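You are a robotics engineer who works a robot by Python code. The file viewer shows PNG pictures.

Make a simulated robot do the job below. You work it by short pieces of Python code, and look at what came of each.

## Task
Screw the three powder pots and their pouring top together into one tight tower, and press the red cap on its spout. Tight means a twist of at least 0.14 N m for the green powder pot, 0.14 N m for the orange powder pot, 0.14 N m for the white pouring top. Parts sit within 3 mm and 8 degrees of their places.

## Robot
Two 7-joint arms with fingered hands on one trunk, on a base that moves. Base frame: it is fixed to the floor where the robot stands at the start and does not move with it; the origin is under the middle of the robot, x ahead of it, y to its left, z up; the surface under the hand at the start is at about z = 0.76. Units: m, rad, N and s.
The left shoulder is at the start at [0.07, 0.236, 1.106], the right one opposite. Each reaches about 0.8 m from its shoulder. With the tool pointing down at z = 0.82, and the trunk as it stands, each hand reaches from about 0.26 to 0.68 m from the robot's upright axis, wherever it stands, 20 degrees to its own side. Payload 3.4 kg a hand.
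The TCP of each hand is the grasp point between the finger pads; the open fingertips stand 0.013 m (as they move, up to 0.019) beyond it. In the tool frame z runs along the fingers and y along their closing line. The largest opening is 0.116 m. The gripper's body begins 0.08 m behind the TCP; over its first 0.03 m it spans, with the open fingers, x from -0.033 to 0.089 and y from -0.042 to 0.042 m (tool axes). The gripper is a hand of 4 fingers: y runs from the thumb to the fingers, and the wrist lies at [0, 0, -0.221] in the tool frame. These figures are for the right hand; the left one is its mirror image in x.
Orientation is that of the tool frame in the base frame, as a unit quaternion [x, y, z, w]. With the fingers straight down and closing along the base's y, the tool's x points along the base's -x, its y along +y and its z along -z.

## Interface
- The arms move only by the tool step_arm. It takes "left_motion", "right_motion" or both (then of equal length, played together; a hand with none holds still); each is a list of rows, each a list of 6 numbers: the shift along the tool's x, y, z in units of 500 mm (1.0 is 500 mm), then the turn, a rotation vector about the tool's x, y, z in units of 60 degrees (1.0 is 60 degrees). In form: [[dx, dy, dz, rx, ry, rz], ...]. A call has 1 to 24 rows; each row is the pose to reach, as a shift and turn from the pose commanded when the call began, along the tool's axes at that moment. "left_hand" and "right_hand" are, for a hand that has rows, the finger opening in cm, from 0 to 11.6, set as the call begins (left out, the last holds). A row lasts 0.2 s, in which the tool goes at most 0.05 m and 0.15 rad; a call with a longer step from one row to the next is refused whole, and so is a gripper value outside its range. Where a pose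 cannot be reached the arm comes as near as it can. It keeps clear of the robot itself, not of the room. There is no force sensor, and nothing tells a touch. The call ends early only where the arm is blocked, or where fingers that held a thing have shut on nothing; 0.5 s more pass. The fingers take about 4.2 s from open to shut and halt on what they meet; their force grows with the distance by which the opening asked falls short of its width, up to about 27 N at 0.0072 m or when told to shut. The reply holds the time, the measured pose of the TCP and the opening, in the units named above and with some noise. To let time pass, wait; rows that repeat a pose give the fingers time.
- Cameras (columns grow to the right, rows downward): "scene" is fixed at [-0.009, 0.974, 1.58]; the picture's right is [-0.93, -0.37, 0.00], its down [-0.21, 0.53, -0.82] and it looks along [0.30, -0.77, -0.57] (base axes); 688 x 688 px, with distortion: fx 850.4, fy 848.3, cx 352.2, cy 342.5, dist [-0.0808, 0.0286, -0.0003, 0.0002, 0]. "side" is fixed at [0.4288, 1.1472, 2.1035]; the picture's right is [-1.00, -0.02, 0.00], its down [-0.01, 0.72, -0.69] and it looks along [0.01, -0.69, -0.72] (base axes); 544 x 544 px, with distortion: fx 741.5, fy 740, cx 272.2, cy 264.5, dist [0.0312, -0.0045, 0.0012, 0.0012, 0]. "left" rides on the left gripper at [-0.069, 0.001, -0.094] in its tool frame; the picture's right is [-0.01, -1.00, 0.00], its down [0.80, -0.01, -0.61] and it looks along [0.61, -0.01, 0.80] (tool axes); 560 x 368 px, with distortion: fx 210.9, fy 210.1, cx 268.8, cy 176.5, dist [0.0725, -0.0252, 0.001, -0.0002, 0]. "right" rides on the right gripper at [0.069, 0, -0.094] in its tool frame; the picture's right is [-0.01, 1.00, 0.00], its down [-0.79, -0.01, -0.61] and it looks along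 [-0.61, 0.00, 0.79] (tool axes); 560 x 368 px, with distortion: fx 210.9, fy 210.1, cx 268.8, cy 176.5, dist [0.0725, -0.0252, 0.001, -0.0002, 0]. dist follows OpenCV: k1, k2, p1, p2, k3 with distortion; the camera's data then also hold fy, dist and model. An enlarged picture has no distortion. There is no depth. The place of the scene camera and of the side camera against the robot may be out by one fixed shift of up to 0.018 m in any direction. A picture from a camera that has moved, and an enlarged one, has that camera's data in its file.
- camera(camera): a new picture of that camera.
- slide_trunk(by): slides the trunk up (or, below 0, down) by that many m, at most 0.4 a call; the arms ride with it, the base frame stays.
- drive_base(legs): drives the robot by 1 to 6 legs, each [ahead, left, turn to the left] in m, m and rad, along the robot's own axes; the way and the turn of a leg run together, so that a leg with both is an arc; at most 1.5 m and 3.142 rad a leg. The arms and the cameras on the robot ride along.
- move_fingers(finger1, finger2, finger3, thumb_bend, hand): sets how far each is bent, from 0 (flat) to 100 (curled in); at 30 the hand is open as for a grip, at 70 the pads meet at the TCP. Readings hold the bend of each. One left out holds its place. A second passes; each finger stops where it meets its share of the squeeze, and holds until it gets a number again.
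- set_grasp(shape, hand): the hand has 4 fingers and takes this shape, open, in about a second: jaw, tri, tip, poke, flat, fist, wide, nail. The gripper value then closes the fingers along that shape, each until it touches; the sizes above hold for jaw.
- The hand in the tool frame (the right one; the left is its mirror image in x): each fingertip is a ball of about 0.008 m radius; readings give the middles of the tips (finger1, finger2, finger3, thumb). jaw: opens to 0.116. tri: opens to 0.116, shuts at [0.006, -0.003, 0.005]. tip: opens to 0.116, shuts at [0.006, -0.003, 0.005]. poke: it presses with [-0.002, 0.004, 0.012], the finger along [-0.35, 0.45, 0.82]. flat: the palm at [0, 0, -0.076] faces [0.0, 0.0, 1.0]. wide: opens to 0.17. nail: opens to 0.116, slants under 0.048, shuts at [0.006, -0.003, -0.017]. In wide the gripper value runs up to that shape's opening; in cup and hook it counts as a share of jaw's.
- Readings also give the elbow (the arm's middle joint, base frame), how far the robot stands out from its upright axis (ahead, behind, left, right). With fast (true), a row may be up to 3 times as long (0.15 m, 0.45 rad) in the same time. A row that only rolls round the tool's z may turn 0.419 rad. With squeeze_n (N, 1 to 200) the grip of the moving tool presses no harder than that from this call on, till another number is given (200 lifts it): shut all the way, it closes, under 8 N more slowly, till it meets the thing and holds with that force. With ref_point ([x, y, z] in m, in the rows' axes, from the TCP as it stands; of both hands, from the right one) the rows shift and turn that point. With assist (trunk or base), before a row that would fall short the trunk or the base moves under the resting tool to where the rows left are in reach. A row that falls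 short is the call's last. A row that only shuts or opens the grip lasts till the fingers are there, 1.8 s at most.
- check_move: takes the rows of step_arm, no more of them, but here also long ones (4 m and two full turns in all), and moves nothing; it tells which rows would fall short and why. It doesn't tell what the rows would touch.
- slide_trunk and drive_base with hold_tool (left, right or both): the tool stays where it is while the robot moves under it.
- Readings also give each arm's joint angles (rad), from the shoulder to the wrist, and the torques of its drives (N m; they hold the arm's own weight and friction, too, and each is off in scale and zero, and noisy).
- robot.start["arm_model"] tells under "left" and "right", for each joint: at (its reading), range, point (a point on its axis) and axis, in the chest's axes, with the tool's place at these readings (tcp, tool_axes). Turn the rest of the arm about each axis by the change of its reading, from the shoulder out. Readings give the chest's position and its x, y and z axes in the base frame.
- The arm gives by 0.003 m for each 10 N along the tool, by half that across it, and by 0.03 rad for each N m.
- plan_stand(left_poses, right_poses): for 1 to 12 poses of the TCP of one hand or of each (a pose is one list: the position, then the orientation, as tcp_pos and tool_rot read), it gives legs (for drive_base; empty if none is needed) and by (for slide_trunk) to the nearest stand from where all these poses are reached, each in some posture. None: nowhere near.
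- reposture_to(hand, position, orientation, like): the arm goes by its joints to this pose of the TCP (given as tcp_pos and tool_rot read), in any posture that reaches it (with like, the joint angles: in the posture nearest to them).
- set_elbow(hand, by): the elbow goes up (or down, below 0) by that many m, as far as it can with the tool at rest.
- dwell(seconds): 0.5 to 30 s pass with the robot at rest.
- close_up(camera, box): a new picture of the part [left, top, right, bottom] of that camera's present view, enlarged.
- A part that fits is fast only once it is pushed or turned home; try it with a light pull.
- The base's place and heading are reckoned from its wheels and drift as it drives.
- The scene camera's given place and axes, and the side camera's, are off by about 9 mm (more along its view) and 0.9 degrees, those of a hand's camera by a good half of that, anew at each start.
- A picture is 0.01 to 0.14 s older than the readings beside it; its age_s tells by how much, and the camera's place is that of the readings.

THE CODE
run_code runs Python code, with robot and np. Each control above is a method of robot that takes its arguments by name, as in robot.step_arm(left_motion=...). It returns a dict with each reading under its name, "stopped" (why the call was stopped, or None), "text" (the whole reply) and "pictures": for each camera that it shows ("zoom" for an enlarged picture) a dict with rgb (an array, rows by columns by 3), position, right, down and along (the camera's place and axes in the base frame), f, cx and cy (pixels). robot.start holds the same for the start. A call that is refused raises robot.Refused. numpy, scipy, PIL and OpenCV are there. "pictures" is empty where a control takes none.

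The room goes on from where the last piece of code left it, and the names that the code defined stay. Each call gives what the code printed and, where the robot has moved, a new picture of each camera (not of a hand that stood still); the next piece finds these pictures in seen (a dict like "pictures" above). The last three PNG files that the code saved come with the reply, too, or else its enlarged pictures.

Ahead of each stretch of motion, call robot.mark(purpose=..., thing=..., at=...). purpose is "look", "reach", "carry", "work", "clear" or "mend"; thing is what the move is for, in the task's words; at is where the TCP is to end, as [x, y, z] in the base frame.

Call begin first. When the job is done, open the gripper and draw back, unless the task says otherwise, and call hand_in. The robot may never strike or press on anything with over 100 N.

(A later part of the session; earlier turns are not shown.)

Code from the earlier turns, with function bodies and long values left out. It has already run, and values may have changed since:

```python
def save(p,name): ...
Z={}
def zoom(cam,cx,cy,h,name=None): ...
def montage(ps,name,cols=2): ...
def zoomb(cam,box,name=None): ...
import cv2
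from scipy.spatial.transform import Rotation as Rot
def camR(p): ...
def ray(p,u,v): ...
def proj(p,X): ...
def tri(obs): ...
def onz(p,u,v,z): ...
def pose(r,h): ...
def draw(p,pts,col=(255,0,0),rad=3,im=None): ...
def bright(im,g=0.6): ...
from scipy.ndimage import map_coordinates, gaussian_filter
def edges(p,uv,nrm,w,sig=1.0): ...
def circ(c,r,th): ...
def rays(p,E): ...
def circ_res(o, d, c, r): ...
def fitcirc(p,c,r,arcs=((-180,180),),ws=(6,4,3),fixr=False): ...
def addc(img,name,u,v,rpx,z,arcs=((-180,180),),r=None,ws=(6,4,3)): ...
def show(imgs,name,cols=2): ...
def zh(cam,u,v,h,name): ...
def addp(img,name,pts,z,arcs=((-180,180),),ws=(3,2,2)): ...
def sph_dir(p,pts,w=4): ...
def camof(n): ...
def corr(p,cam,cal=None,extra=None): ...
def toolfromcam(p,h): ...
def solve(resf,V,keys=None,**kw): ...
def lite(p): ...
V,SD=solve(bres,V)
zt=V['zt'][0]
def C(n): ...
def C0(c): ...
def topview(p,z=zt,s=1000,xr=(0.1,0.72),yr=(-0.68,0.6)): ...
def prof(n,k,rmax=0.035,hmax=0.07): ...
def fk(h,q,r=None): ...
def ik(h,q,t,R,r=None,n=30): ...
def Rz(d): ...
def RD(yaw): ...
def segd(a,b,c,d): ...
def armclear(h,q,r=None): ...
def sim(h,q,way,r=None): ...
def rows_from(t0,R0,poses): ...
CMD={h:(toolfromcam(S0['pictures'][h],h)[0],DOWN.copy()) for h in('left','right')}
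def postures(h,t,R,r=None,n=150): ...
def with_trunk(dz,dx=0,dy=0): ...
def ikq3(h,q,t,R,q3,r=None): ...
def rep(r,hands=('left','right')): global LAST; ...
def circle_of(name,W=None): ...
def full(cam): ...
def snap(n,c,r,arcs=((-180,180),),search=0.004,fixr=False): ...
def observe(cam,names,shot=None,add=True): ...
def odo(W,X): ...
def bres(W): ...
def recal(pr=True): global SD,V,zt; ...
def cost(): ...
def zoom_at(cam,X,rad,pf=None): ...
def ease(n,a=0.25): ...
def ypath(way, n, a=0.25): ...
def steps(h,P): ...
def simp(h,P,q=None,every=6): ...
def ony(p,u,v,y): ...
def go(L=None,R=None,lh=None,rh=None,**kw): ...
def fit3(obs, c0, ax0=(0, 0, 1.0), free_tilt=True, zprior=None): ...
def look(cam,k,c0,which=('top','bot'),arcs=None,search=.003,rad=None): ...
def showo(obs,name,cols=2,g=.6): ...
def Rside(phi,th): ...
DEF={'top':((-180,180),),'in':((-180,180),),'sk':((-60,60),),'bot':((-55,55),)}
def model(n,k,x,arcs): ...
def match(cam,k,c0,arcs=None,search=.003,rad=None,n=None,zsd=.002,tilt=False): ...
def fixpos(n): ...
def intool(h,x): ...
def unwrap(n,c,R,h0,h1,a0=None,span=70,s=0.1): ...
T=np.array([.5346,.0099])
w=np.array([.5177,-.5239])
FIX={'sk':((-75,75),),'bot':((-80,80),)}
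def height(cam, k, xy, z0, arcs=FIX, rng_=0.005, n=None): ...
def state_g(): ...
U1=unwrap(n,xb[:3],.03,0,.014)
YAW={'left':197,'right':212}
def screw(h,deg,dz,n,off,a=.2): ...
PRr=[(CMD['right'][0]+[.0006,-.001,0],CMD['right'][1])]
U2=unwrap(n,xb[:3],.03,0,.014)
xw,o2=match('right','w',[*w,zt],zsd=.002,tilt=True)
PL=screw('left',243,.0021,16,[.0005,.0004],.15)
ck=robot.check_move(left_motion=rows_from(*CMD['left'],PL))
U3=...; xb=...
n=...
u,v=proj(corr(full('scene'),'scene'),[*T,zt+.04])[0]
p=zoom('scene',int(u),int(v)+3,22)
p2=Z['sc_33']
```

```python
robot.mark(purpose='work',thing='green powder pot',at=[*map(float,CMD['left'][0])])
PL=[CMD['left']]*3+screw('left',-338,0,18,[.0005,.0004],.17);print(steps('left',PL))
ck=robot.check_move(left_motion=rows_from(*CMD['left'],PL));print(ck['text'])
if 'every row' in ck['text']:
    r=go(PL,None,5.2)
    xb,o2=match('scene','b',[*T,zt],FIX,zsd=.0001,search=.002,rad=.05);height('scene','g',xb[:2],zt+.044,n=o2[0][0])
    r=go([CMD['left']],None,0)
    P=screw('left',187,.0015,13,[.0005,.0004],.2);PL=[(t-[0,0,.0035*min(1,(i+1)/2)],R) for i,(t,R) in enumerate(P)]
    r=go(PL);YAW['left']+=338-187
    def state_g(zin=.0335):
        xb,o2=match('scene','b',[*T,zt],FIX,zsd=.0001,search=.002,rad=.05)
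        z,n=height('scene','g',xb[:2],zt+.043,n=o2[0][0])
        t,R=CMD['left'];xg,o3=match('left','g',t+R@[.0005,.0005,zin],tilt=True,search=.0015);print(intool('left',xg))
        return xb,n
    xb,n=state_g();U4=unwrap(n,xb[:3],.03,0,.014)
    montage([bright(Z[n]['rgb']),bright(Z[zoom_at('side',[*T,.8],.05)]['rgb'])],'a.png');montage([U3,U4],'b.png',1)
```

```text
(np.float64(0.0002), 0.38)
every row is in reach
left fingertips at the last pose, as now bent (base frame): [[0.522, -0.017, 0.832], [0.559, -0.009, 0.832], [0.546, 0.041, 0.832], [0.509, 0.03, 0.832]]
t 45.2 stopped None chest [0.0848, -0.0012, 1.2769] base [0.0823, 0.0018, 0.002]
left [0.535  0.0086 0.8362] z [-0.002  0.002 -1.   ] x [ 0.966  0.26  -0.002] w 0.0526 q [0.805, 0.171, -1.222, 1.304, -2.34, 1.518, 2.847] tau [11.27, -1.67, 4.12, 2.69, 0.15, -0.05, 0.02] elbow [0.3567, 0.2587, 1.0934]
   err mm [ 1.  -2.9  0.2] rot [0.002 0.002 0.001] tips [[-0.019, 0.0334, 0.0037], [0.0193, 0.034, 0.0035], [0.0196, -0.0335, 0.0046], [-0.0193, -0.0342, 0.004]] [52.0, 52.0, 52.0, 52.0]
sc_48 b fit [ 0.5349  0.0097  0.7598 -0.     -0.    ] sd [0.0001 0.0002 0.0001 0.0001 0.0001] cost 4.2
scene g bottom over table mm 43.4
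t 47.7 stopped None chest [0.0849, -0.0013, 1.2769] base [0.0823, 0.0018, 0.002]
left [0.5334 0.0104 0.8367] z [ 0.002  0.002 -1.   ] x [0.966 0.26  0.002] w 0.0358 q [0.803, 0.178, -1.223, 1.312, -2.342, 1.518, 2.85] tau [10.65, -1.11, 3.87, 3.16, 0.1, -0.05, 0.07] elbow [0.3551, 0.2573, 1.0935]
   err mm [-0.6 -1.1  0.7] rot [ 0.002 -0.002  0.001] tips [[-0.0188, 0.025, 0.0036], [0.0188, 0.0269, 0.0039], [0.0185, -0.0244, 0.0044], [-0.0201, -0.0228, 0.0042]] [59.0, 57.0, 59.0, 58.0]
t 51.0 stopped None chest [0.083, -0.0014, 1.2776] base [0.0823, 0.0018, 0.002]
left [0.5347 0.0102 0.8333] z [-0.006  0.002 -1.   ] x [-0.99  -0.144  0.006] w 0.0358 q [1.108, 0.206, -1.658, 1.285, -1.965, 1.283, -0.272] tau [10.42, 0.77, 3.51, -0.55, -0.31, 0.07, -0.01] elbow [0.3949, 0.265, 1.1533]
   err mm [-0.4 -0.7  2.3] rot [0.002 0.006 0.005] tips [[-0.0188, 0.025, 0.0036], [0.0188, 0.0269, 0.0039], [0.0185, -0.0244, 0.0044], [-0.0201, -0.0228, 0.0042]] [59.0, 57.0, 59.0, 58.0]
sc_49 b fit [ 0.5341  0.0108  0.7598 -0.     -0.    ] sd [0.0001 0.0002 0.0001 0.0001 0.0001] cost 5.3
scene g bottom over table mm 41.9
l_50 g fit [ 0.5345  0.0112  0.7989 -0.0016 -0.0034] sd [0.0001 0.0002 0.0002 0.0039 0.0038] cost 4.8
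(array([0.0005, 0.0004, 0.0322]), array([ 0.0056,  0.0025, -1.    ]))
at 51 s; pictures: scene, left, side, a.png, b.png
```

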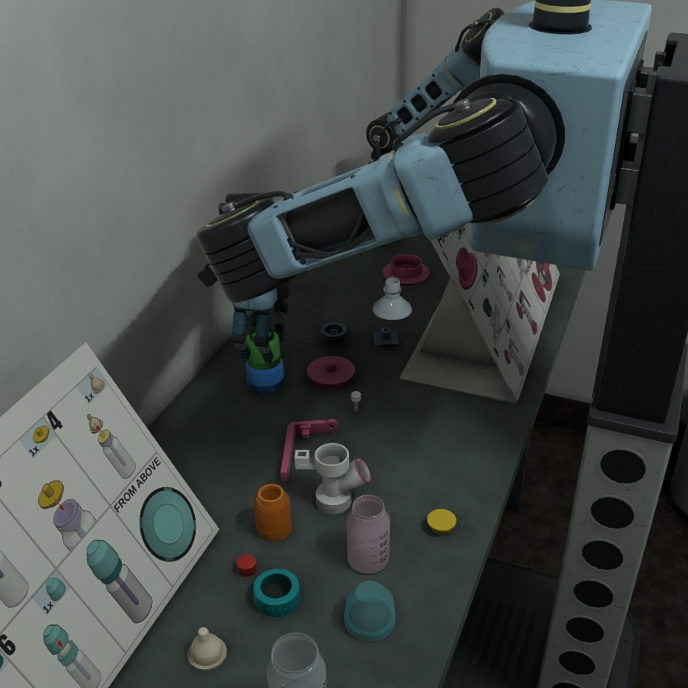

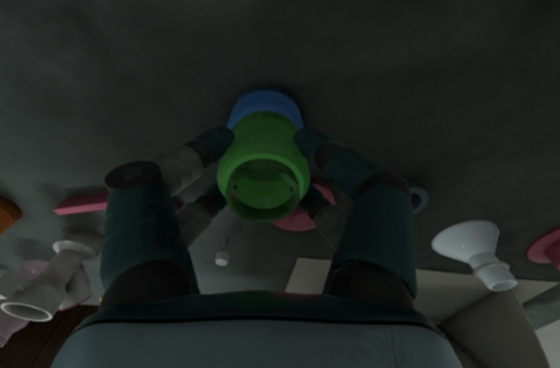

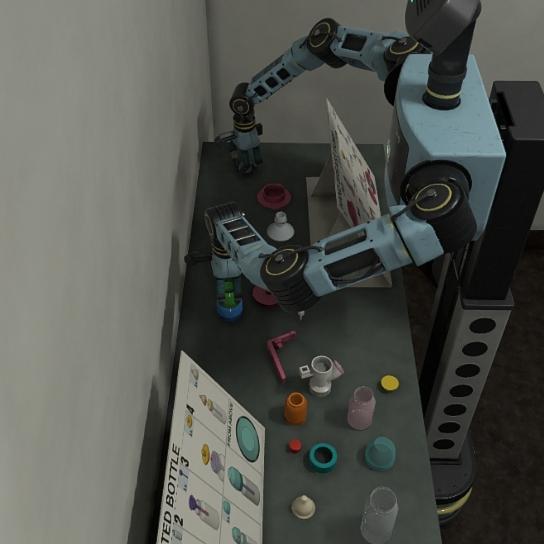

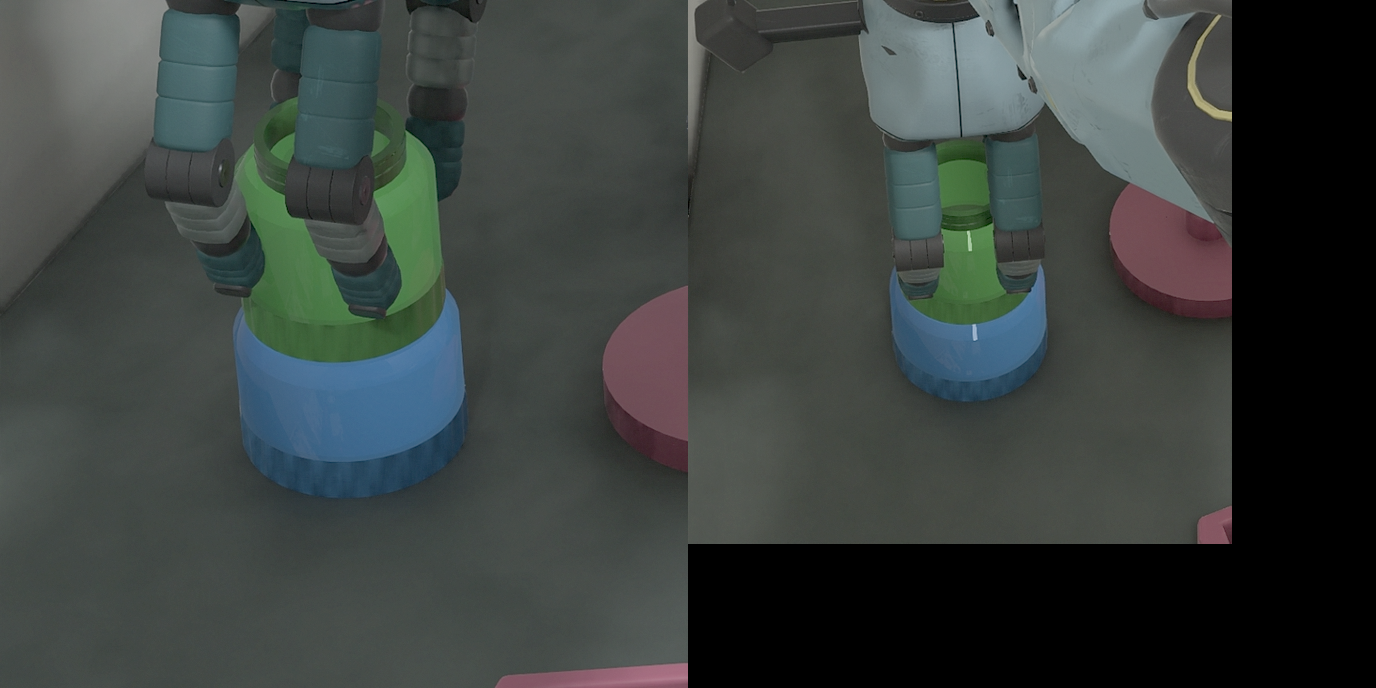

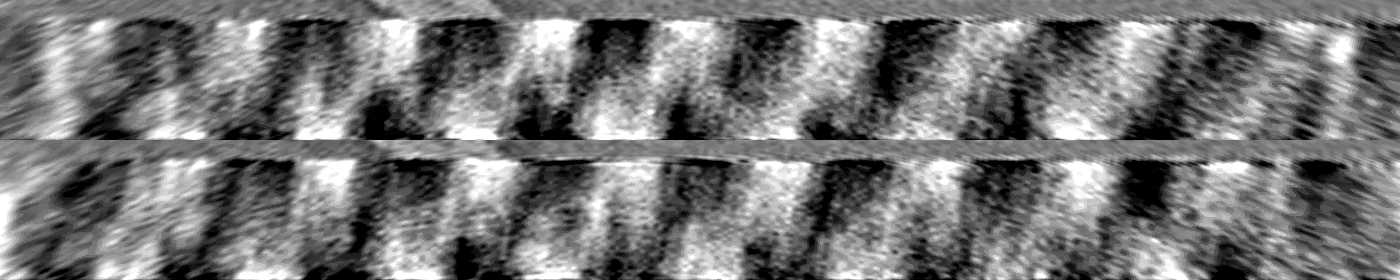

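```python
PL=screw('left',152,.0015,11,[.0005,.0004],.2);print(steps('left',PL))
r=go(PL);YAW['left']-=152
xb,n=state_g(.0322);U5=unwrap(n,xb[:3],.03,0,.014)
montage([bright(Z[n]['rgb']),bright(Z[zoom_at('side',[*T,.8],.05)]['rgb'])],'a.png');montage([U4,U5],'b.png',1)
```

```text
(np.float64(0.0002), 0.288)
t 53.8 stopped None chest [0.0832, -0.0009, 1.2776] base [0.0823, 0.0019, 0.002]
left [0.5329 0.013  0.8316] z [ 0.001  0.003 -1.   ] x [0.809 0.588 0.003] w 0.0354 q [1.257, 0.183, -1.874, 1.299, -1.798, 1.148, -2.873] tau [10.02, -0.34, 3.56, -0.48, 0.09, -0.21, -0.02] elbow [0.4091, 0.261, 1.1839]
   err mm [-1.   1.8  2.1] rot [ 0.003 -0.001  0.   ] tips [[-0.0188, 0.025, 0.0036], [0.0188, 0.0269, 0.0039], [0.0185, -0.0244, 0.0044], [-0.0187, -0.0247, 0.004]] [59.0, 58.0, 59.0, 58.0]
sc_52 b fit [ 0.5343  0.0114  0.7598 -0.     -0.    ] sd [0.0001 0.0002 0.0001 0.0001 0.0001] cost 3.8
scene g bottom over table mm 40.7
l_53 g fit [ 0.5346  0.0112  0.7974 -0.0011  0.0029] sd [0.0001 0.0002 0.0002 0.0038 0.0037] cost 2.9
(array([0.0005, 0.0004, 0.0321]), array([ 0.0038,  0.0018, -1.    ]))
at 54 s; pictures: scene, left, side, a.png, b.png
```

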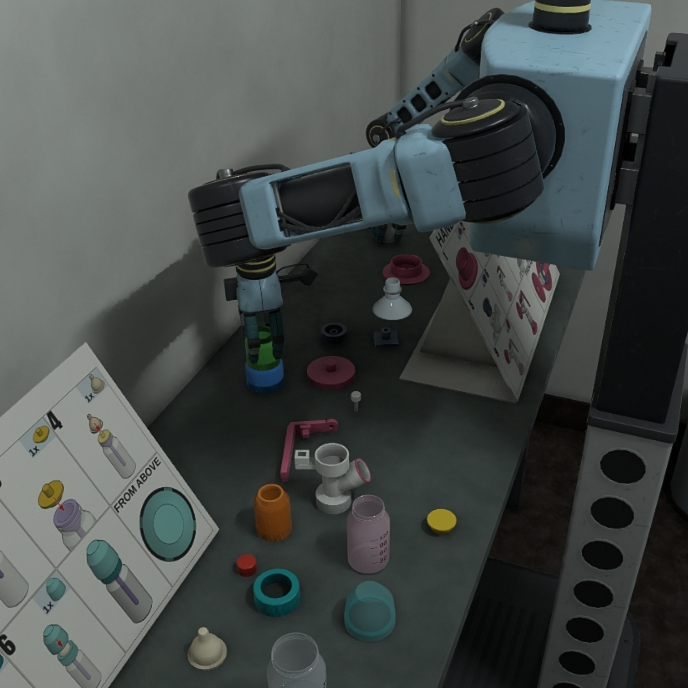

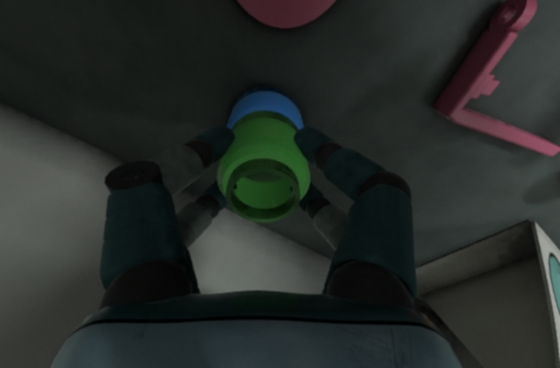

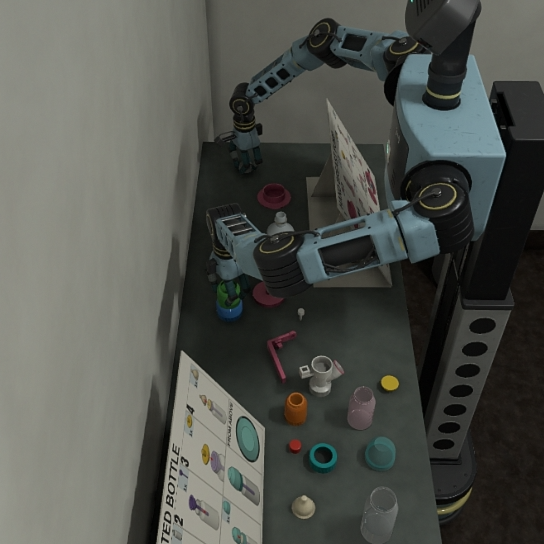

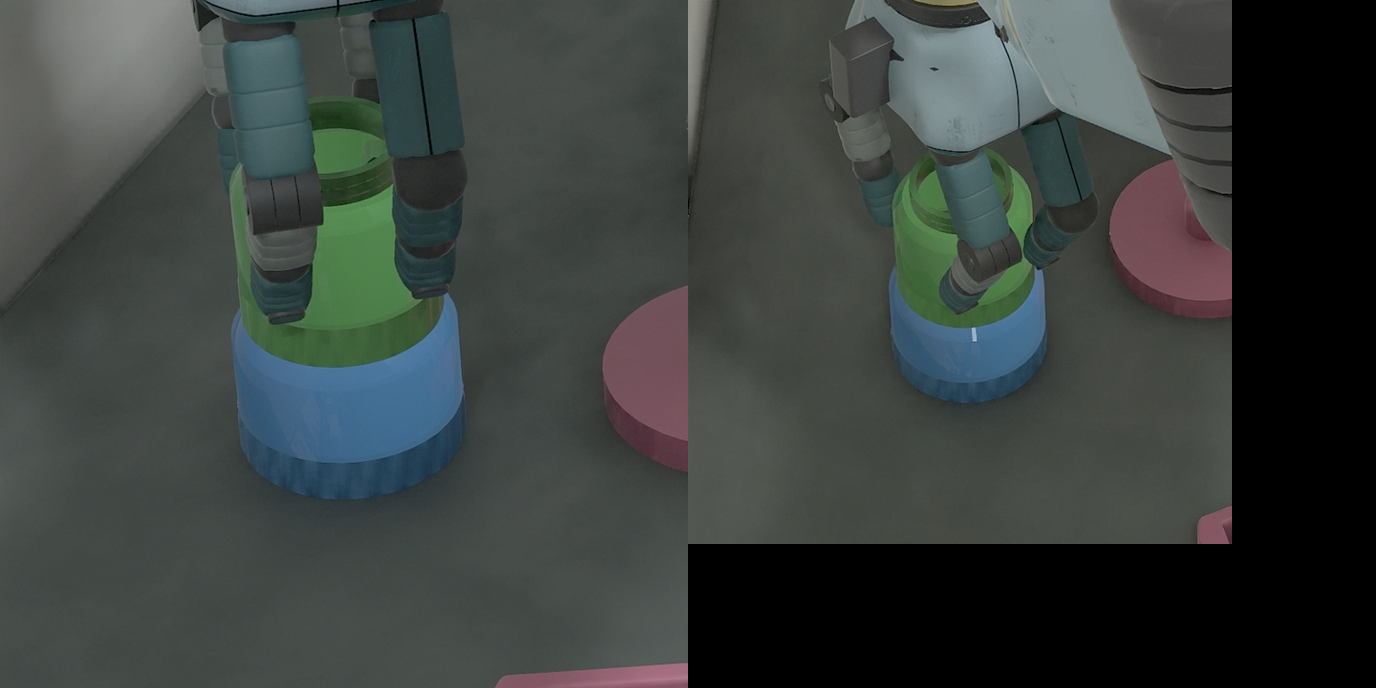

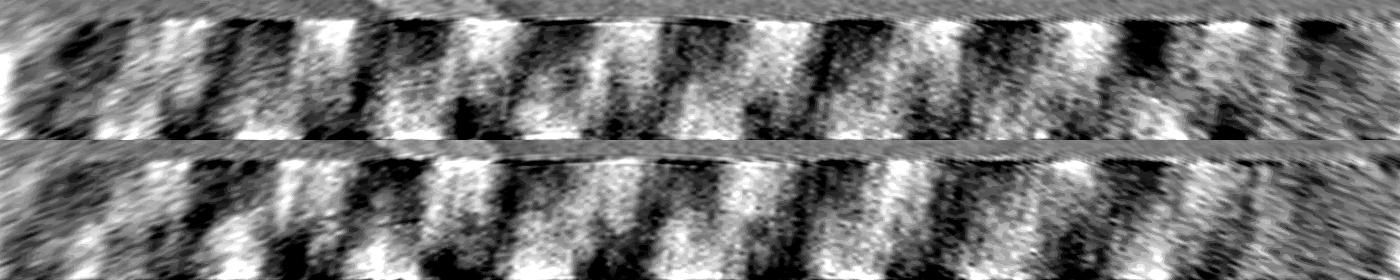

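```python
br=tri([(C('sc_p'),149,217),(C('l_p'),238,98)]);print(br)
print([onz(C('sc_p'),u,v,br[0][2]).round(3) for u,v in[(85,243),(92,190),(208,190),(212,243)]])
o=V['o'];y0=YAW['left'];t0=CMD['left'][0];print(y0,Rot.from_matrix(RD(y0).T@CMD['left'][1]).magnitude())
og=o+[0,.0008]
P=ypath([(0,*t0,y0),(.17,t0[0]-.001,t0[1]+.003,.878,y0+28),(.48,.465,.16,.90,y0+92),(.78,og[0]+.003,og[1]-.003,.868,30),(1,*og,zt+.047,50)],22,.15)
PL=[CMD['left']]*2+P;print(steps('left',PL));simp('left',PL)
def handpts(t,R,w,h='left'):
    sx=-1 if h=='left' else 1;pts=[]
    for x in(-.019,.019):
        for s in(-1,1):
            a=np.array([x,s*(w/2+.008),.005]);k=np.array([x,s*.057,-.033]);c=np.array([x,s*.033,-.07])
            pts+=[(a+(k-a)*u,.009+.002*u) for u in np.linspace(0,1,5)]+[(k+(c-k)*u,.012) for u in np.linspace(.3,1,3)]
    pts+=[(np.array([sx*.077,0,-.105]),.022),(np.array([-sx*.042,0,-.125]),.022),(np.array([0,0,-.1]),.045),(np.array([0,0,-.16]),.036),(np.array([0,0,-.221]),.045)]
    return np.array([t+R@p for p,_ in pts]),np.array([q for _,q in pts])
CYL={'pump':(*V['p'],.024,.846),'bracket':(*br[0][:2],.014,br[0][2]),'bottle':(.245,.298,.03,.87),'teal':(*V['t'],.029,.784),'disc':(*V['d'],.04,.77),'knob':(*V['d'],.011,.787),'stem':(.368,.035,.009,.80),'dia':(*V['e'],.023,.78)}
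def clear(P,w,h='left',extra={}):
    out={}
    for t,R in P:
        X,rad=handpts(t,R,w,h)
        for k,(x,y,r_,z) in {**CYL,**extra}.items():
            d=np.hypot(np.maximum(np.hypot(X[:,0]-x,X[:,1]-y)-r_,0),np.maximum(X[:,2]-z,0))-rad;out[k]=min(out.get(k,9),round(float(d.min()),3))
        out['wall']=min(out.get('wall',9),round(float((.651-X[:,0]-rad).min()),3));out['table']=min(out.get('table',9),round(float((X[:,2]-zt-rad).min()),3))
        nrm=np.array([-.262,0,.148]);nrm/=np.linalg.norm(nrm);d=np.hypot(np.maximum((X-[.445,0,zt])@nrm,0),np.maximum(.32-X[:,1],0))-rad;out['posterL']=min(out.get('posterL',9),round(float(d.min()),3))
    return out
print(clear(PL[2:],.058,extra={'green':(*T,.0265,.845),'gneck':(*T,.02,.856),'orange':(*o,.023,.815),'oneck':(*o,.016,.825)}))
print(robot.check_move(left_motion=rows_from(*CMD['left'],PL))['text'])
```

```text
(array([0.3636, 0.2343, 0.8455]), [0.0002, 0.0002])
[array([0.37 , 0.243, 0.845]), array([0.374, 0.232, 0.845]), array([0.358, 0.225, 0.845]), array([0.352, 0.236, 0.845])]
-144 1.1270144464655804e-16
(np.float64(0.0354), 0.287)
5 [0.533 0.013 0.873] [ 1.31  0.23 -1.82  1.39 -1.78  1.23 -2.47] 0.0 [0.412 0.271 1.201] 0.262
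11 [0.473 0.144 0.9  ] [ 1.33  0.78 -1.81  1.96 -1.89  1.27 -1.36] 0.0 [0.357 0.408 1.221] 0.294
17 [0.385 0.291 0.871] [ 1.15  1.39 -1.84  2.24 -2.09  1.11 -0.12] 0.0 [0.218 0.499 1.24 ] 0.378
23 [0.381 0.296 0.807] [ 1.03  1.27 -1.88  2.07 -2.2   0.96  0.33] 0.0 [0.237 0.489 1.216] 0.375
{'pump': 0.036, 'bracket': 0.011, 'bottle': 0.041, 'teal': 0.039, 'disc': 0.068, 'knob': 0.08, 'stem': 0.113, 'dia': 0.107, 'green': 0.004, 'gneck': 0.01, 'orange': 0.009, 'oneck': 0.016, 'wall': 0.048, 'table': 0.033, 'posterL': 0.044}
every row is in reach
left fingertips at the last pose, as now bent (base frame): [[0.373, 0.327, 0.803], [0.348, 0.298, 0.803], [0.387, 0.266, 0.803], [0.411, 0.295, 0.803]]
at 54 s; pictures: scene, side
```

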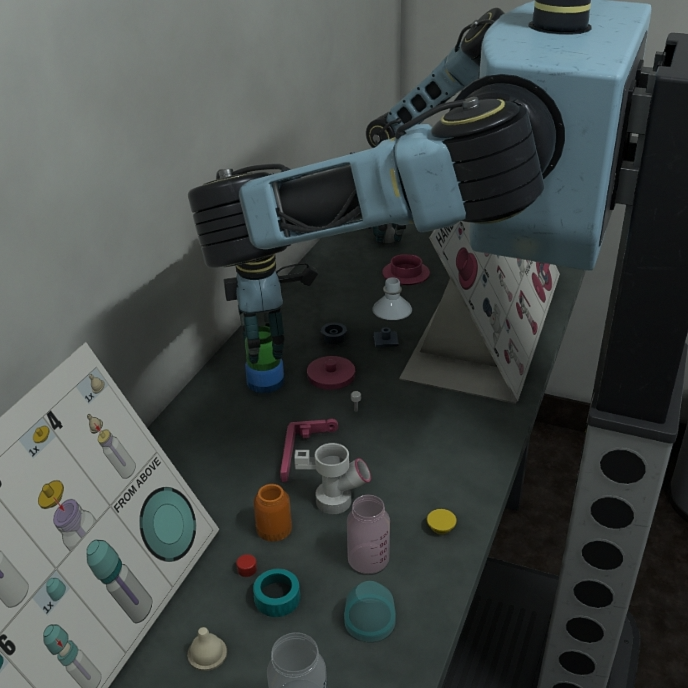

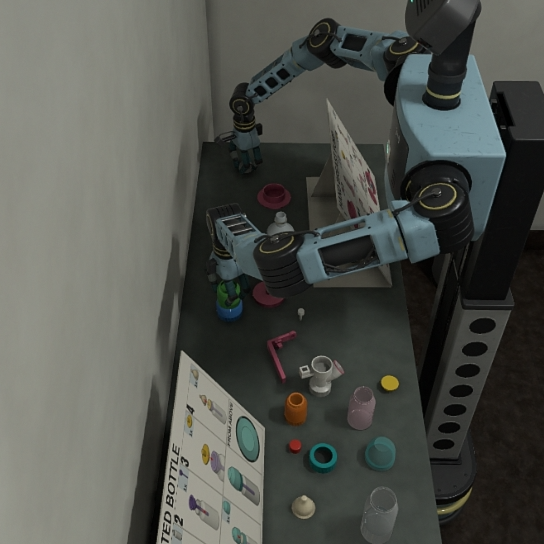

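```python
EX={'green':(*T,.0265,.845),'gneck':(*T,.02,.856),'orange':(*o,.023,.815),'oneck':(*o,.016,.825)}
og=o+[0,.0005]
P=ypath([(0,*t0,y0),(.17,t0[0]-.001,t0[1]+.002,.878,y0+38),(.48,.468,.165,.90,y0+116),(.78,og[0]+.003,og[1]-.003,.868,50),(1,*og,zt+.047,72)],22,.15)
PL=[CMD['left']]*2+P;print(steps('left',PL),clear(P,.058,extra=EX))
robot.mark(purpose='reach',thing='orange powder pot',at=[*map(float,PL[-1][0])])
try: r=go(PL,None,5.8)
except robot.Refused as e:
    print('refused',e)
    P=ypath([(0,*t0,y0),(.2,t0[0]-.001,t0[1]+.002,.878,y0+.2*168),(.6,.468,.165,.90,y0+.6*168),(1,*og,.88,y0+168)],22,.08)
    r=go([CMD['left']]*2+P,None,5.8)
    P=ypath([(0,*CMD['left'][0],y0+168),(.5,*og,.85,52),(1,*og,zt+.047,72)],9,.15);r=go(P)
YAW['left']=72
xo,o3=match('left','o',[*o,zt],zsd=.002);print(intool('left',xo));showo(o3,'a.png')
```

```text
(np.float64(0.0363), 0.27) {'pump': 0.035, 'bracket': 0.024, 'bottle': 0.035, 'teal': 0.041, 'disc': 0.068, 'knob': 0.08, 'stem': 0.113, 'dia': 0.108, 'green': 0.004, 'gneck': 0.01, 'orange': 0.009, 'oneck': 0.016, 'wall': 0.047, 'table': 0.033, 'posterL': 0.036}
refused row 5 steps farther than a row can; nothing moved
t 60.2 stopped None chest [0.0835, -0.0011, 1.2755] base [0.0823, 0.0018, 0.002]
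left [0.3808 0.2957 0.8805] z [-0.     0.002 -1.   ] x [-0.912 -0.411 -0.   ] w 0.0579 q [1.091, 1.44, -1.745, 2.288, -2.082, 1.141, -0.182] tau [5.46, 3.48, 4.39, 1.29, 0.15, -0.05, -0.03] elbow [0.2035, 0.5029, 1.2411]
   err mm [ 0.2 -0.2  0.5] rot [0.002 0.    0.004] tips [[-0.0194, 0.0366, 0.0037], [0.0194, 0.0367, 0.0039], [0.0193, -0.0365, 0.004], [-0.0185, -0.0381, 0.0044]] [50.0, 50.0, 50.0, 50.0]
t 62.7 stopped None chest [0.0836, -0.0002, 1.2764] base [0.0823, 0.0018, 0.002]
left [0.3804 0.2968 0.8073] z [-0.005  0.004 -1.   ] x [-0.306 -0.952 -0.002] w 0.0579 q [0.977, 1.283, -1.824, 2.08, -2.203, 0.984, 0.703] tau [5.62, 4.18, 3.8, 1.7, 0.06, 0.01, 0.02] elbow [0.233, 0.4884, 1.2115]
   err mm [-0.2  0.9  0.5] rot [0.004 0.005 0.003] tips [[-0.0194, 0.0366, 0.0037], [0.0194, 0.0367, 0.0039], [0.0193, -0.0365, 0.004], [-0.0185, -0.0381, 0.0044]] [50.0, 50.0, 50.0, 50.0]
l_55 o fit [ 0.3809  0.2946  0.7596  0.     -0.    ] sd [0.0001 0.0001 0.0002 0.0001 0.0001] cost 6.3
(array([ 0.0011, -0.001 ,  0.0472]), array([ 0.0009,  0.0064, -1.    ]))
at 63 s; pictures: scene, left, side, a.png
```

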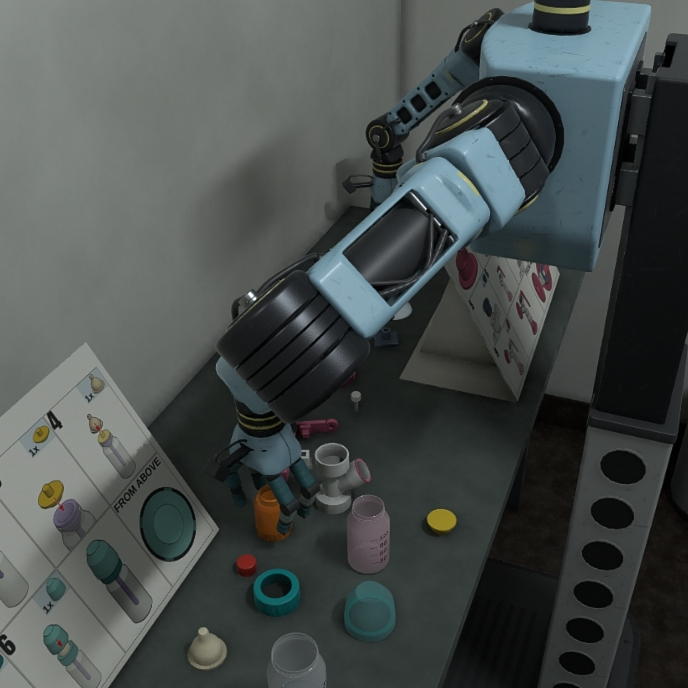

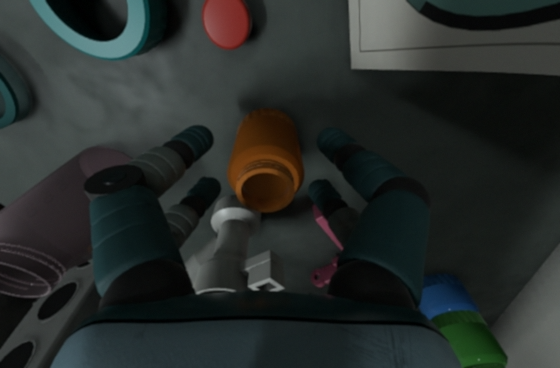

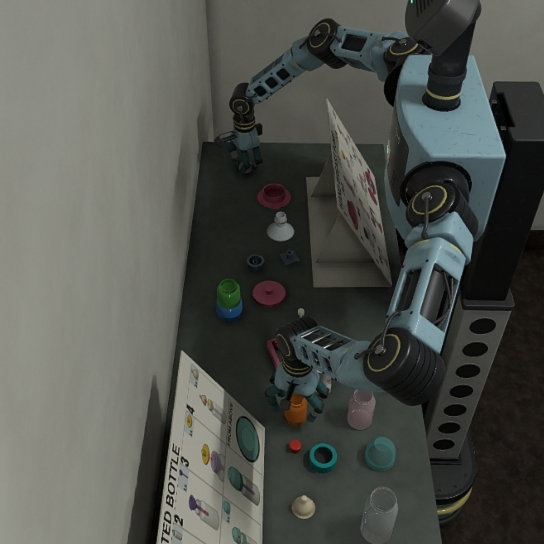

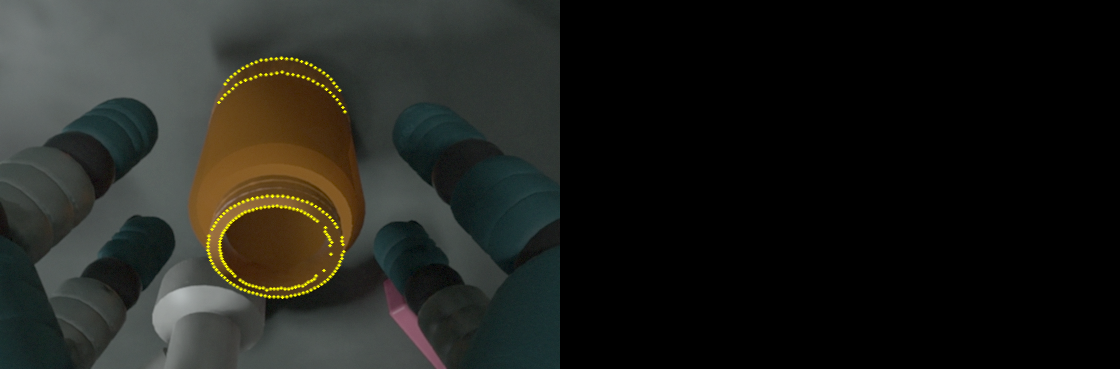

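```python
t,R=CMD['left']
r=go([(t+R@[.0005,-.0013,0],R)]*7,None,0)
t,R=CMD['left'];xo,o3=match('left','o',[*o,zt],zsd=.002,tilt=True);print(intool('left',xo))
xb,o1=match('side','b',[*T,zt],FIX,zsd=.0001,search=.003,rad=.06)
xg,o2=match('side','g',[*xb[:2],zt+.0407],{**DEF,**FIX},zsd=.0001,search=.002,rad=.06)
height('side','g',xb[:2],zt+.041,{**DEF,**FIX},n=o2[0][0])
showo(o3+o2,'a.png')
```

```text
t 64.7 stopped None chest [0.0837, -0.0002, 1.2764] base [0.0823, 0.0018, 0.002]
left [0.3812 0.2953 0.8065] z [-0.005  0.004 -1.   ] x [-0.309 -0.951 -0.002] w 0.0264 q [0.977, 1.278, -1.822, 2.077, -2.203, 0.986, 0.705] tau [5.82, 4.17, 3.94, 1.57, 0.11, 0.02, -0.01] elbow [0.2323, 0.4883, 1.2136]
   err mm [-0.5  0.3 -0.3] rot [0.004 0.005 0.   ] tips [[-0.0187, 0.0207, 0.0037], [0.0196, 0.0219, 0.004], [0.0194, -0.0198, 0.0041], [-0.0186, -0.0181, 0.0034]] [62.0, 61.0, 62.0, 62.0]
l_56 o fit [ 0.3815  0.295   0.7605  0.0133 -0.0093] sd [0.0002 0.0001 0.0003 0.0035 0.0032] cost 4.8
(array([ 0.0001, -0.0002,  0.0464]), array([ 0.0143,  0.0114, -0.9998]))
si_57 b fit [ 0.5343  0.0114  0.7598 -0.      0.    ] sd [0.0001 0.0001 0.0001 0.0001 0.0001] cost 3.7
si_58 g fit [ 0.5342  0.0115  0.8005 -0.     -0.    ] sd [0.0001 0.0001 0.0001 0.0001 0.0001] cost 6.4
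side g bottom over table mm 40.5
at 65 s; pictures: scene, left, side, a.png
```

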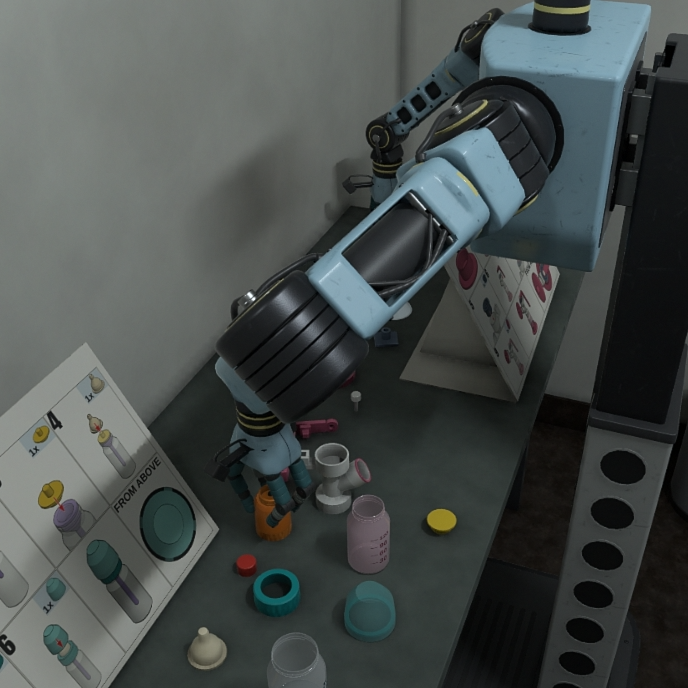

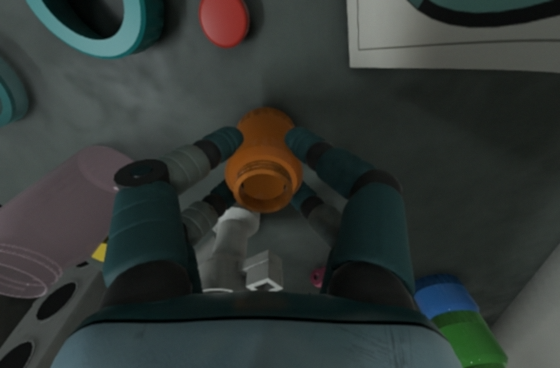

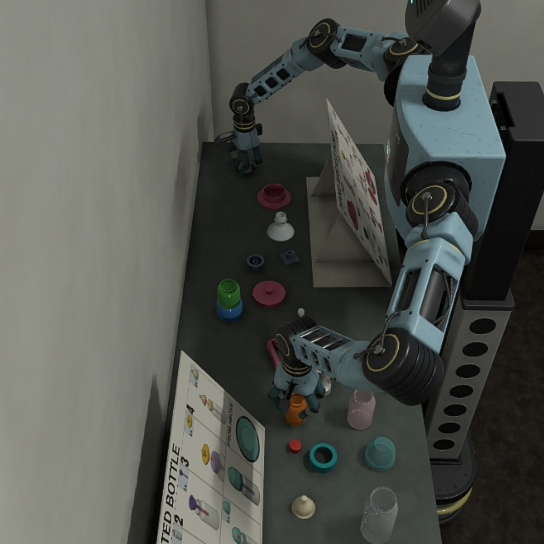

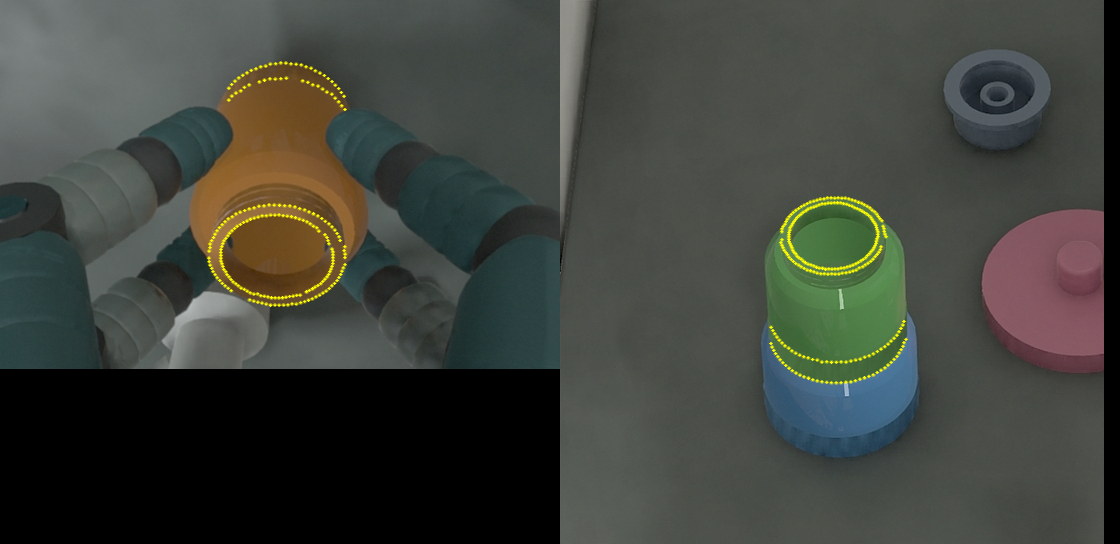

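```python
T=np.array([.5343,.0114]);t0=CMD['left'][0]
tl=np.r_[T+[0,.001],zt+.0406+.0547+.011]-RD(196)@[.0001,-.0002,.0464]
PL=ypath([(0,*t0,72),(.25,t0[0]+.008,t0[1]-.001,.875,100),(.58,.47,.16,.925,142),(.88,tl[0]-.002,tl[1]+.006,.922,181),(1,*tl,196)],20,.15)
print(steps('left',PL),clear(PL,.03))
robot.mark(purpose='carry',thing='orange powder pot',at=[*map(float,tl-[0,0,.017])])
r=go(PL);YAW['left']=196
t,R=CMD['left'];xo,o3=match('left','o',t+R@[.0001,0,.0464],tilt=True,search=.0015);print(intool('left',xo))
obs=[]
for c in('scene','side'):
    xg,o1=match(c,'g',[*T,zt+.0406],FIX,zsd=.0001,search=.002,rad=.05)
    x2,o2=match(c,'o',xo[:3],{'sk':((-60,60),),'bot':((-70,70),)},zsd=.0001,search=.003,rad=.06);obs+=o2
showo(o3+obs,'a.png',3)
```

```text
(np.float64(0.0371), 0.13) {'pump': 0.027, 'bracket': 0.019, 'bottle': 0.036, 'teal': 0.052, 'disc': 0.136, 'knob': 0.132, 'stem': 0.152, 'dia': 0.16, 'wall': 0.054, 'table': 0.038, 'posterL': 0.039}
t 69.4 stopped None chest [0.0831, -0.0007, 1.277] base [0.0823, 0.0018, 0.002]
left [0.534  0.0126 0.9112] z [-0.001  0.004 -1.   ] x [0.961 0.277 0.001] w 0.0263 q [1.047, 0.271, -1.363, 1.492, -2.075, 1.58, 3.014] tau [11.37, -0.32, 5.37, 1.97, 0.13, 0.06, 0.01] elbow [0.391, 0.2803, 1.1464]
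   err mm [-0.3  0.4 -1.3] rot [0.004 0.001 0.002] tips [[-0.0187, 0.0207, 0.0037], [0.0196, 0.0219, 0.004], [0.0194, -0.0198, 0.0041], [-0.0186, -0.0181, 0.0034]] [62.0, 61.0, 62.0, 62.0]
l_59 o fit [0.5343 0.0122 0.8657 0.0036 0.0224] sd [0.0001 0.0002 0.0003 0.0031 0.0036] cost 8.1
(array([0.0002, 0.    , 0.0468]), array([ 0.0174,  0.0083, -0.9998]))
sc_60 g fit [ 0.5342  0.0113  0.8004  0.     -0.    ] sd [0.0001 0.0002 0.0001 0.0001 0.0001] cost 1.2
sc_61 o fit [0.5346 0.0107 0.8657 0.     0.    ] sd [0.0002 0.0002 0.0001 0.0001 0.0001] cost 6.5
si_62 g fit [ 0.5342  0.0114  0.8004  0.     -0.    ] sd [0.0001 0.0001 0.0001 0.0001 0.0001] cost 2.8
si_63 o fit [0.5337 0.0116 0.8657 0.     0.    ] sd [0.0001 0.0001 0.0001 0.0001 0.0001] cost 9.8
at 69 s; pictures: scene, left, side
```

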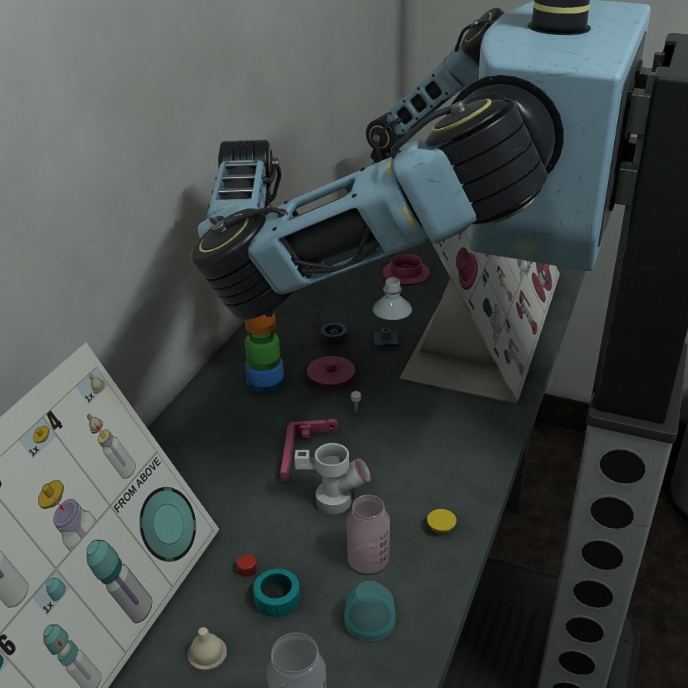

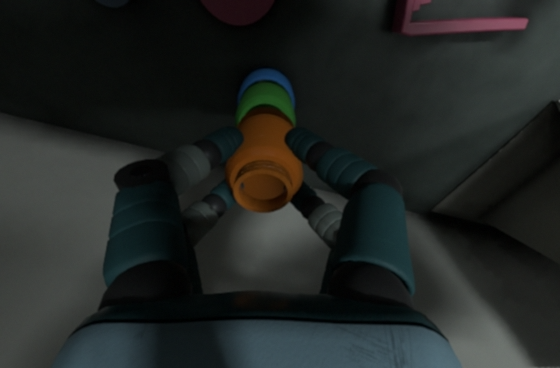

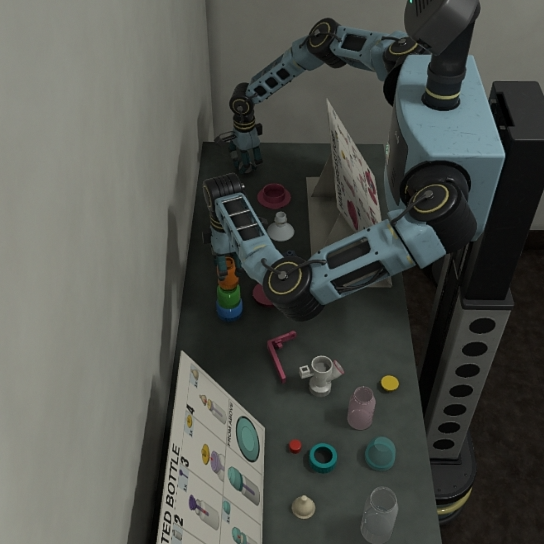

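```python
xg,o1=match('left','g',[*T,zt+.0406],{'sk':((-50,50),),'bot':((-45,45),)},zsd=.0005,search=.002)
d=np.clip(xg[:2]-xo[:2],-.001,.001)*.6;print(d)
t0=CMD['left'][0];t1=t0+[*d,0]
PL=ypath([(0,*t0,196),(.45,t1[0],t1[1],t0[2]-.008,196),(1,t1[0],t1[1],t0[2]-.0172,196)],7,.3)
r=go(PL)
def tower(parts,cam='scene'):
    global T
    xb,o2=match(cam,'b',[*T,zt],FIX,zsd=.0001,search=.0025,rad=.05);T=xb[:2];U=[unwrap(o2[0][0],xb[:3],.03,0,.013)]
    for k,z0 in parts:
        z,n=height(cam,k,T,zt+z0,rng_=.004);U.append(unwrap(n,np.r_[T,z],V[k+'_bot'][0],0,.013))
    return U
UA=tower([('g',.0406),('o',.091)])
t,R=CMD['left'];xo,o3=match('left','o',t+R@[.0001,0,.0464],tilt=True,search=.0015);print(intool('left',xo))
montage([bright(Z[zoom_at(c,[*T,.84],.07)]['rgb']) for c in('scene','side')],'b.png')
```

```text
l_64 g fit [ 0.5351  0.0115  0.8004  0.     -0.    ] sd [0.0001 0.0001 0.0005 0.0001 0.0001] cost 1.6
[ 0.0005 -0.0005]
t 71.4 stopped None chest [0.082, -0.0023, 1.2765] base [0.0823, 0.0019, 0.002]
left [0.5344 0.0118 0.8997] z [ 0.002  0.002 -1.   ] x [0.961 0.277 0.002] w 0.0264 q [1.031, 0.258, -1.377, 1.456, -2.094, 1.548, 3.002] tau [9.11, -0.39, 3.31, -0.02, 0.01, -0.35, -0.04] elbow [0.3861, 0.2783, 1.1429]
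   err mm [-0.4  0.1  4.4] rot [ 0.002 -0.002  0.002] tips [[-0.0187, 0.0207, 0.0037], [0.0188, 0.021, 0.004], [0.0194, -0.0198, 0.0041], [-0.0186, -0.0181, 0.0034]] [62.0, 61.0, 62.0, 62.0]
sc_65 b fit [ 0.5344  0.0123  0.7598 -0.     -0.    ] sd [0.0001 0.0002 0.0001 0.0001 0.0001] cost 1.9
scene g bottom over table mm 41.0
scene o bottom over table mm 93.7
l_68 o fit [0.5351 0.012  0.8492 0.0054 0.014 ] sd [0.0001 0.0002 0.0003 0.0031 0.0036] cost 3.7
(array([ 0.0004, -0.0001,  0.0462]), array([ 0.0114,  0.0072, -0.9999]))
at 71 s; pictures: scene, left, side, b.png
```

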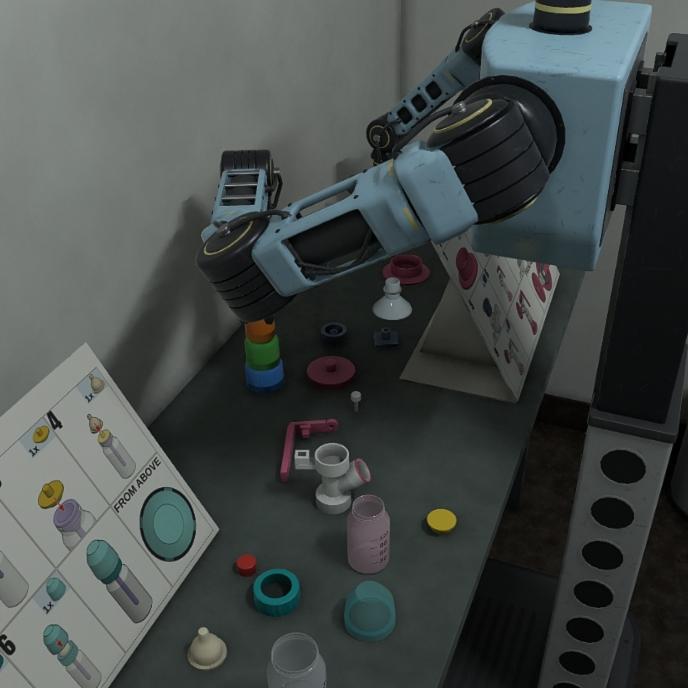

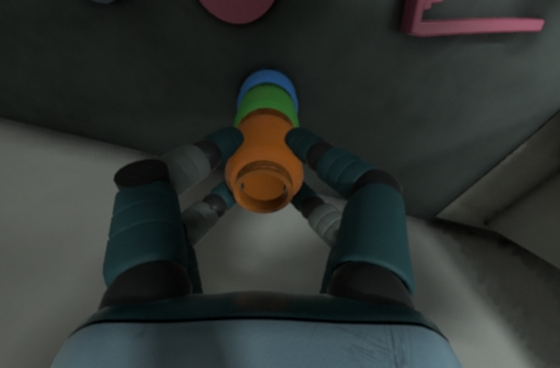

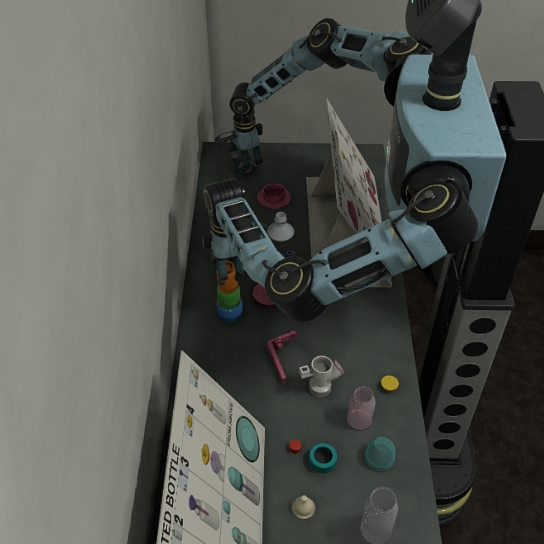

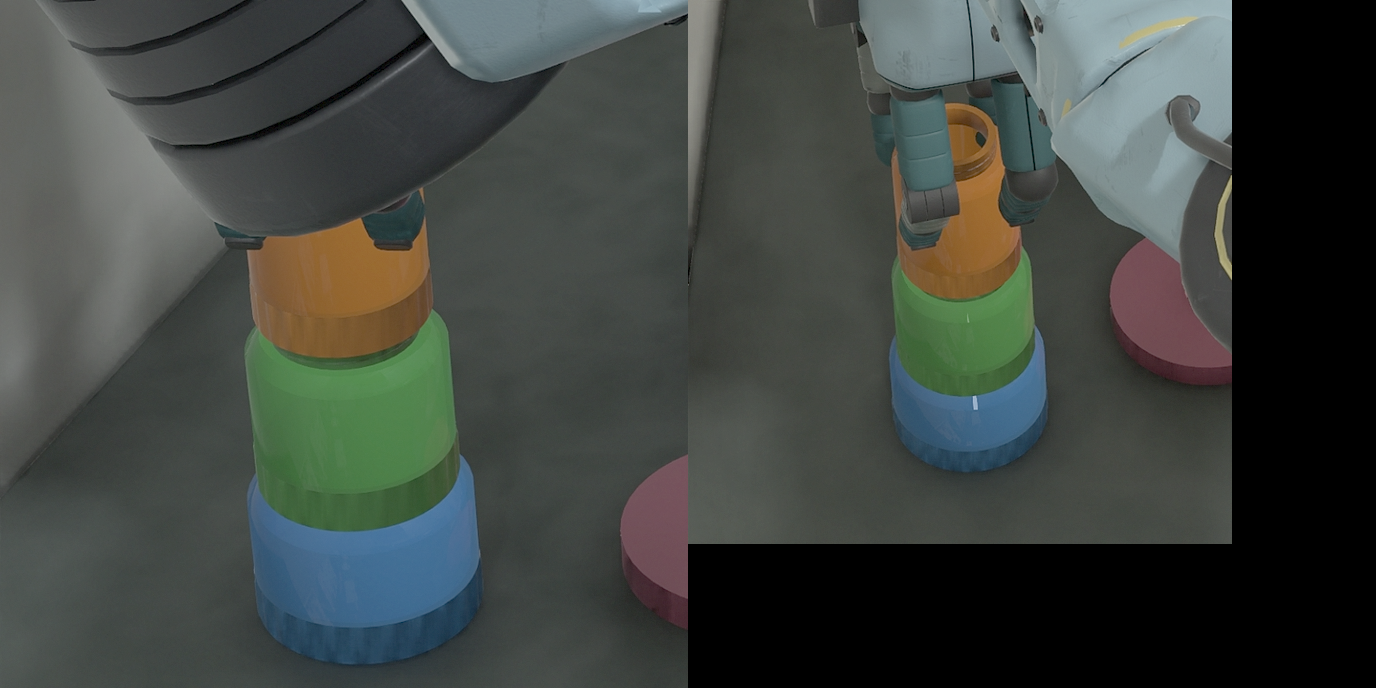

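```python
OFF=[.0006,.0002]
PL=screw('left',347,.0028,21,OFF,.17);print(steps('left',PL))
ck=robot.check_move(left_motion=rows_from(*CMD['left'],PL));print(ck['text'])
if 'every row' in ck['text']:
    robot.mark(purpose='work',thing='orange powder pot',at=[*map(float,PL[-1][0])])
    r=go(PL);YAW['left']-=347
    UB=tower([('g',.0406),('o',.090)])
    t,R=CMD['left'];xo,o3=match('left','o',t+R@[.0001,0,.046],tilt=True,search=.0015);print(intool('left',xo))
    montage([bright(Z[zoom_at(c,[*T,.84],.07)]['rgb']) for c in('scene','side')],'b.png');montage([UA[0],UB[0],UA[1],UB[1]],'a.png',1)
```

```text
(np.float64(0.0003), 0.334)
every row is in reach
left fingertips at the last pose, as now bent (base frame): [[0.528, -0.015, 0.888], [0.561, 0.003, 0.888], [0.542, 0.038, 0.888], [0.509, 0.018, 0.888]]
t 76.3 stopped None chest [0.0833, -0.0017, 1.2762] base [0.0823, 0.0019, 0.002]
left [0.5352 0.0104 0.8954] z [ 0.001  0.002 -1.   ] x [0.871 0.491 0.002] w 0.0269 q [1.384, 0.244, -1.833, 1.45, -1.726, 1.248, -2.943] tau [10.16, 0.57, 3.59, -0.03, 0.11, 0.03, -0.04] elbow [0.4135, 0.2774, 1.219]
   err mm [ 0.4 -1.2  2.9] rot [ 0.002 -0.001  0.008] tips [[-0.0187, 0.0207, 0.0037], [0.0188, 0.021, 0.004], [0.0194, -0.0198, 0.0041], [-0.0196, -0.0194, 0.0044]] [62.0, 61.0, 62.0, 62.0]
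sc_71 b fit [ 0.5356  0.0112  0.7598 -0.     -0.    ] sd [0.0001 0.0002 0.0001 0.0001 0.0001] cost 4.0
scene g bottom over table mm 40.5
scene o bottom over table mm 90.1
l_74 o fit [ 0.5356  0.0118  0.8465 -0.0013  0.0006] sd [0.0001 0.0002 0.0003 0.0032 0.0035] cost 3.8
(array([0.0007, 0.0004, 0.046 ]), array([ 0.0043, -0.0033, -1.    ]))
at 76 s; pictures: scene, left, side, b.png, a.png
```

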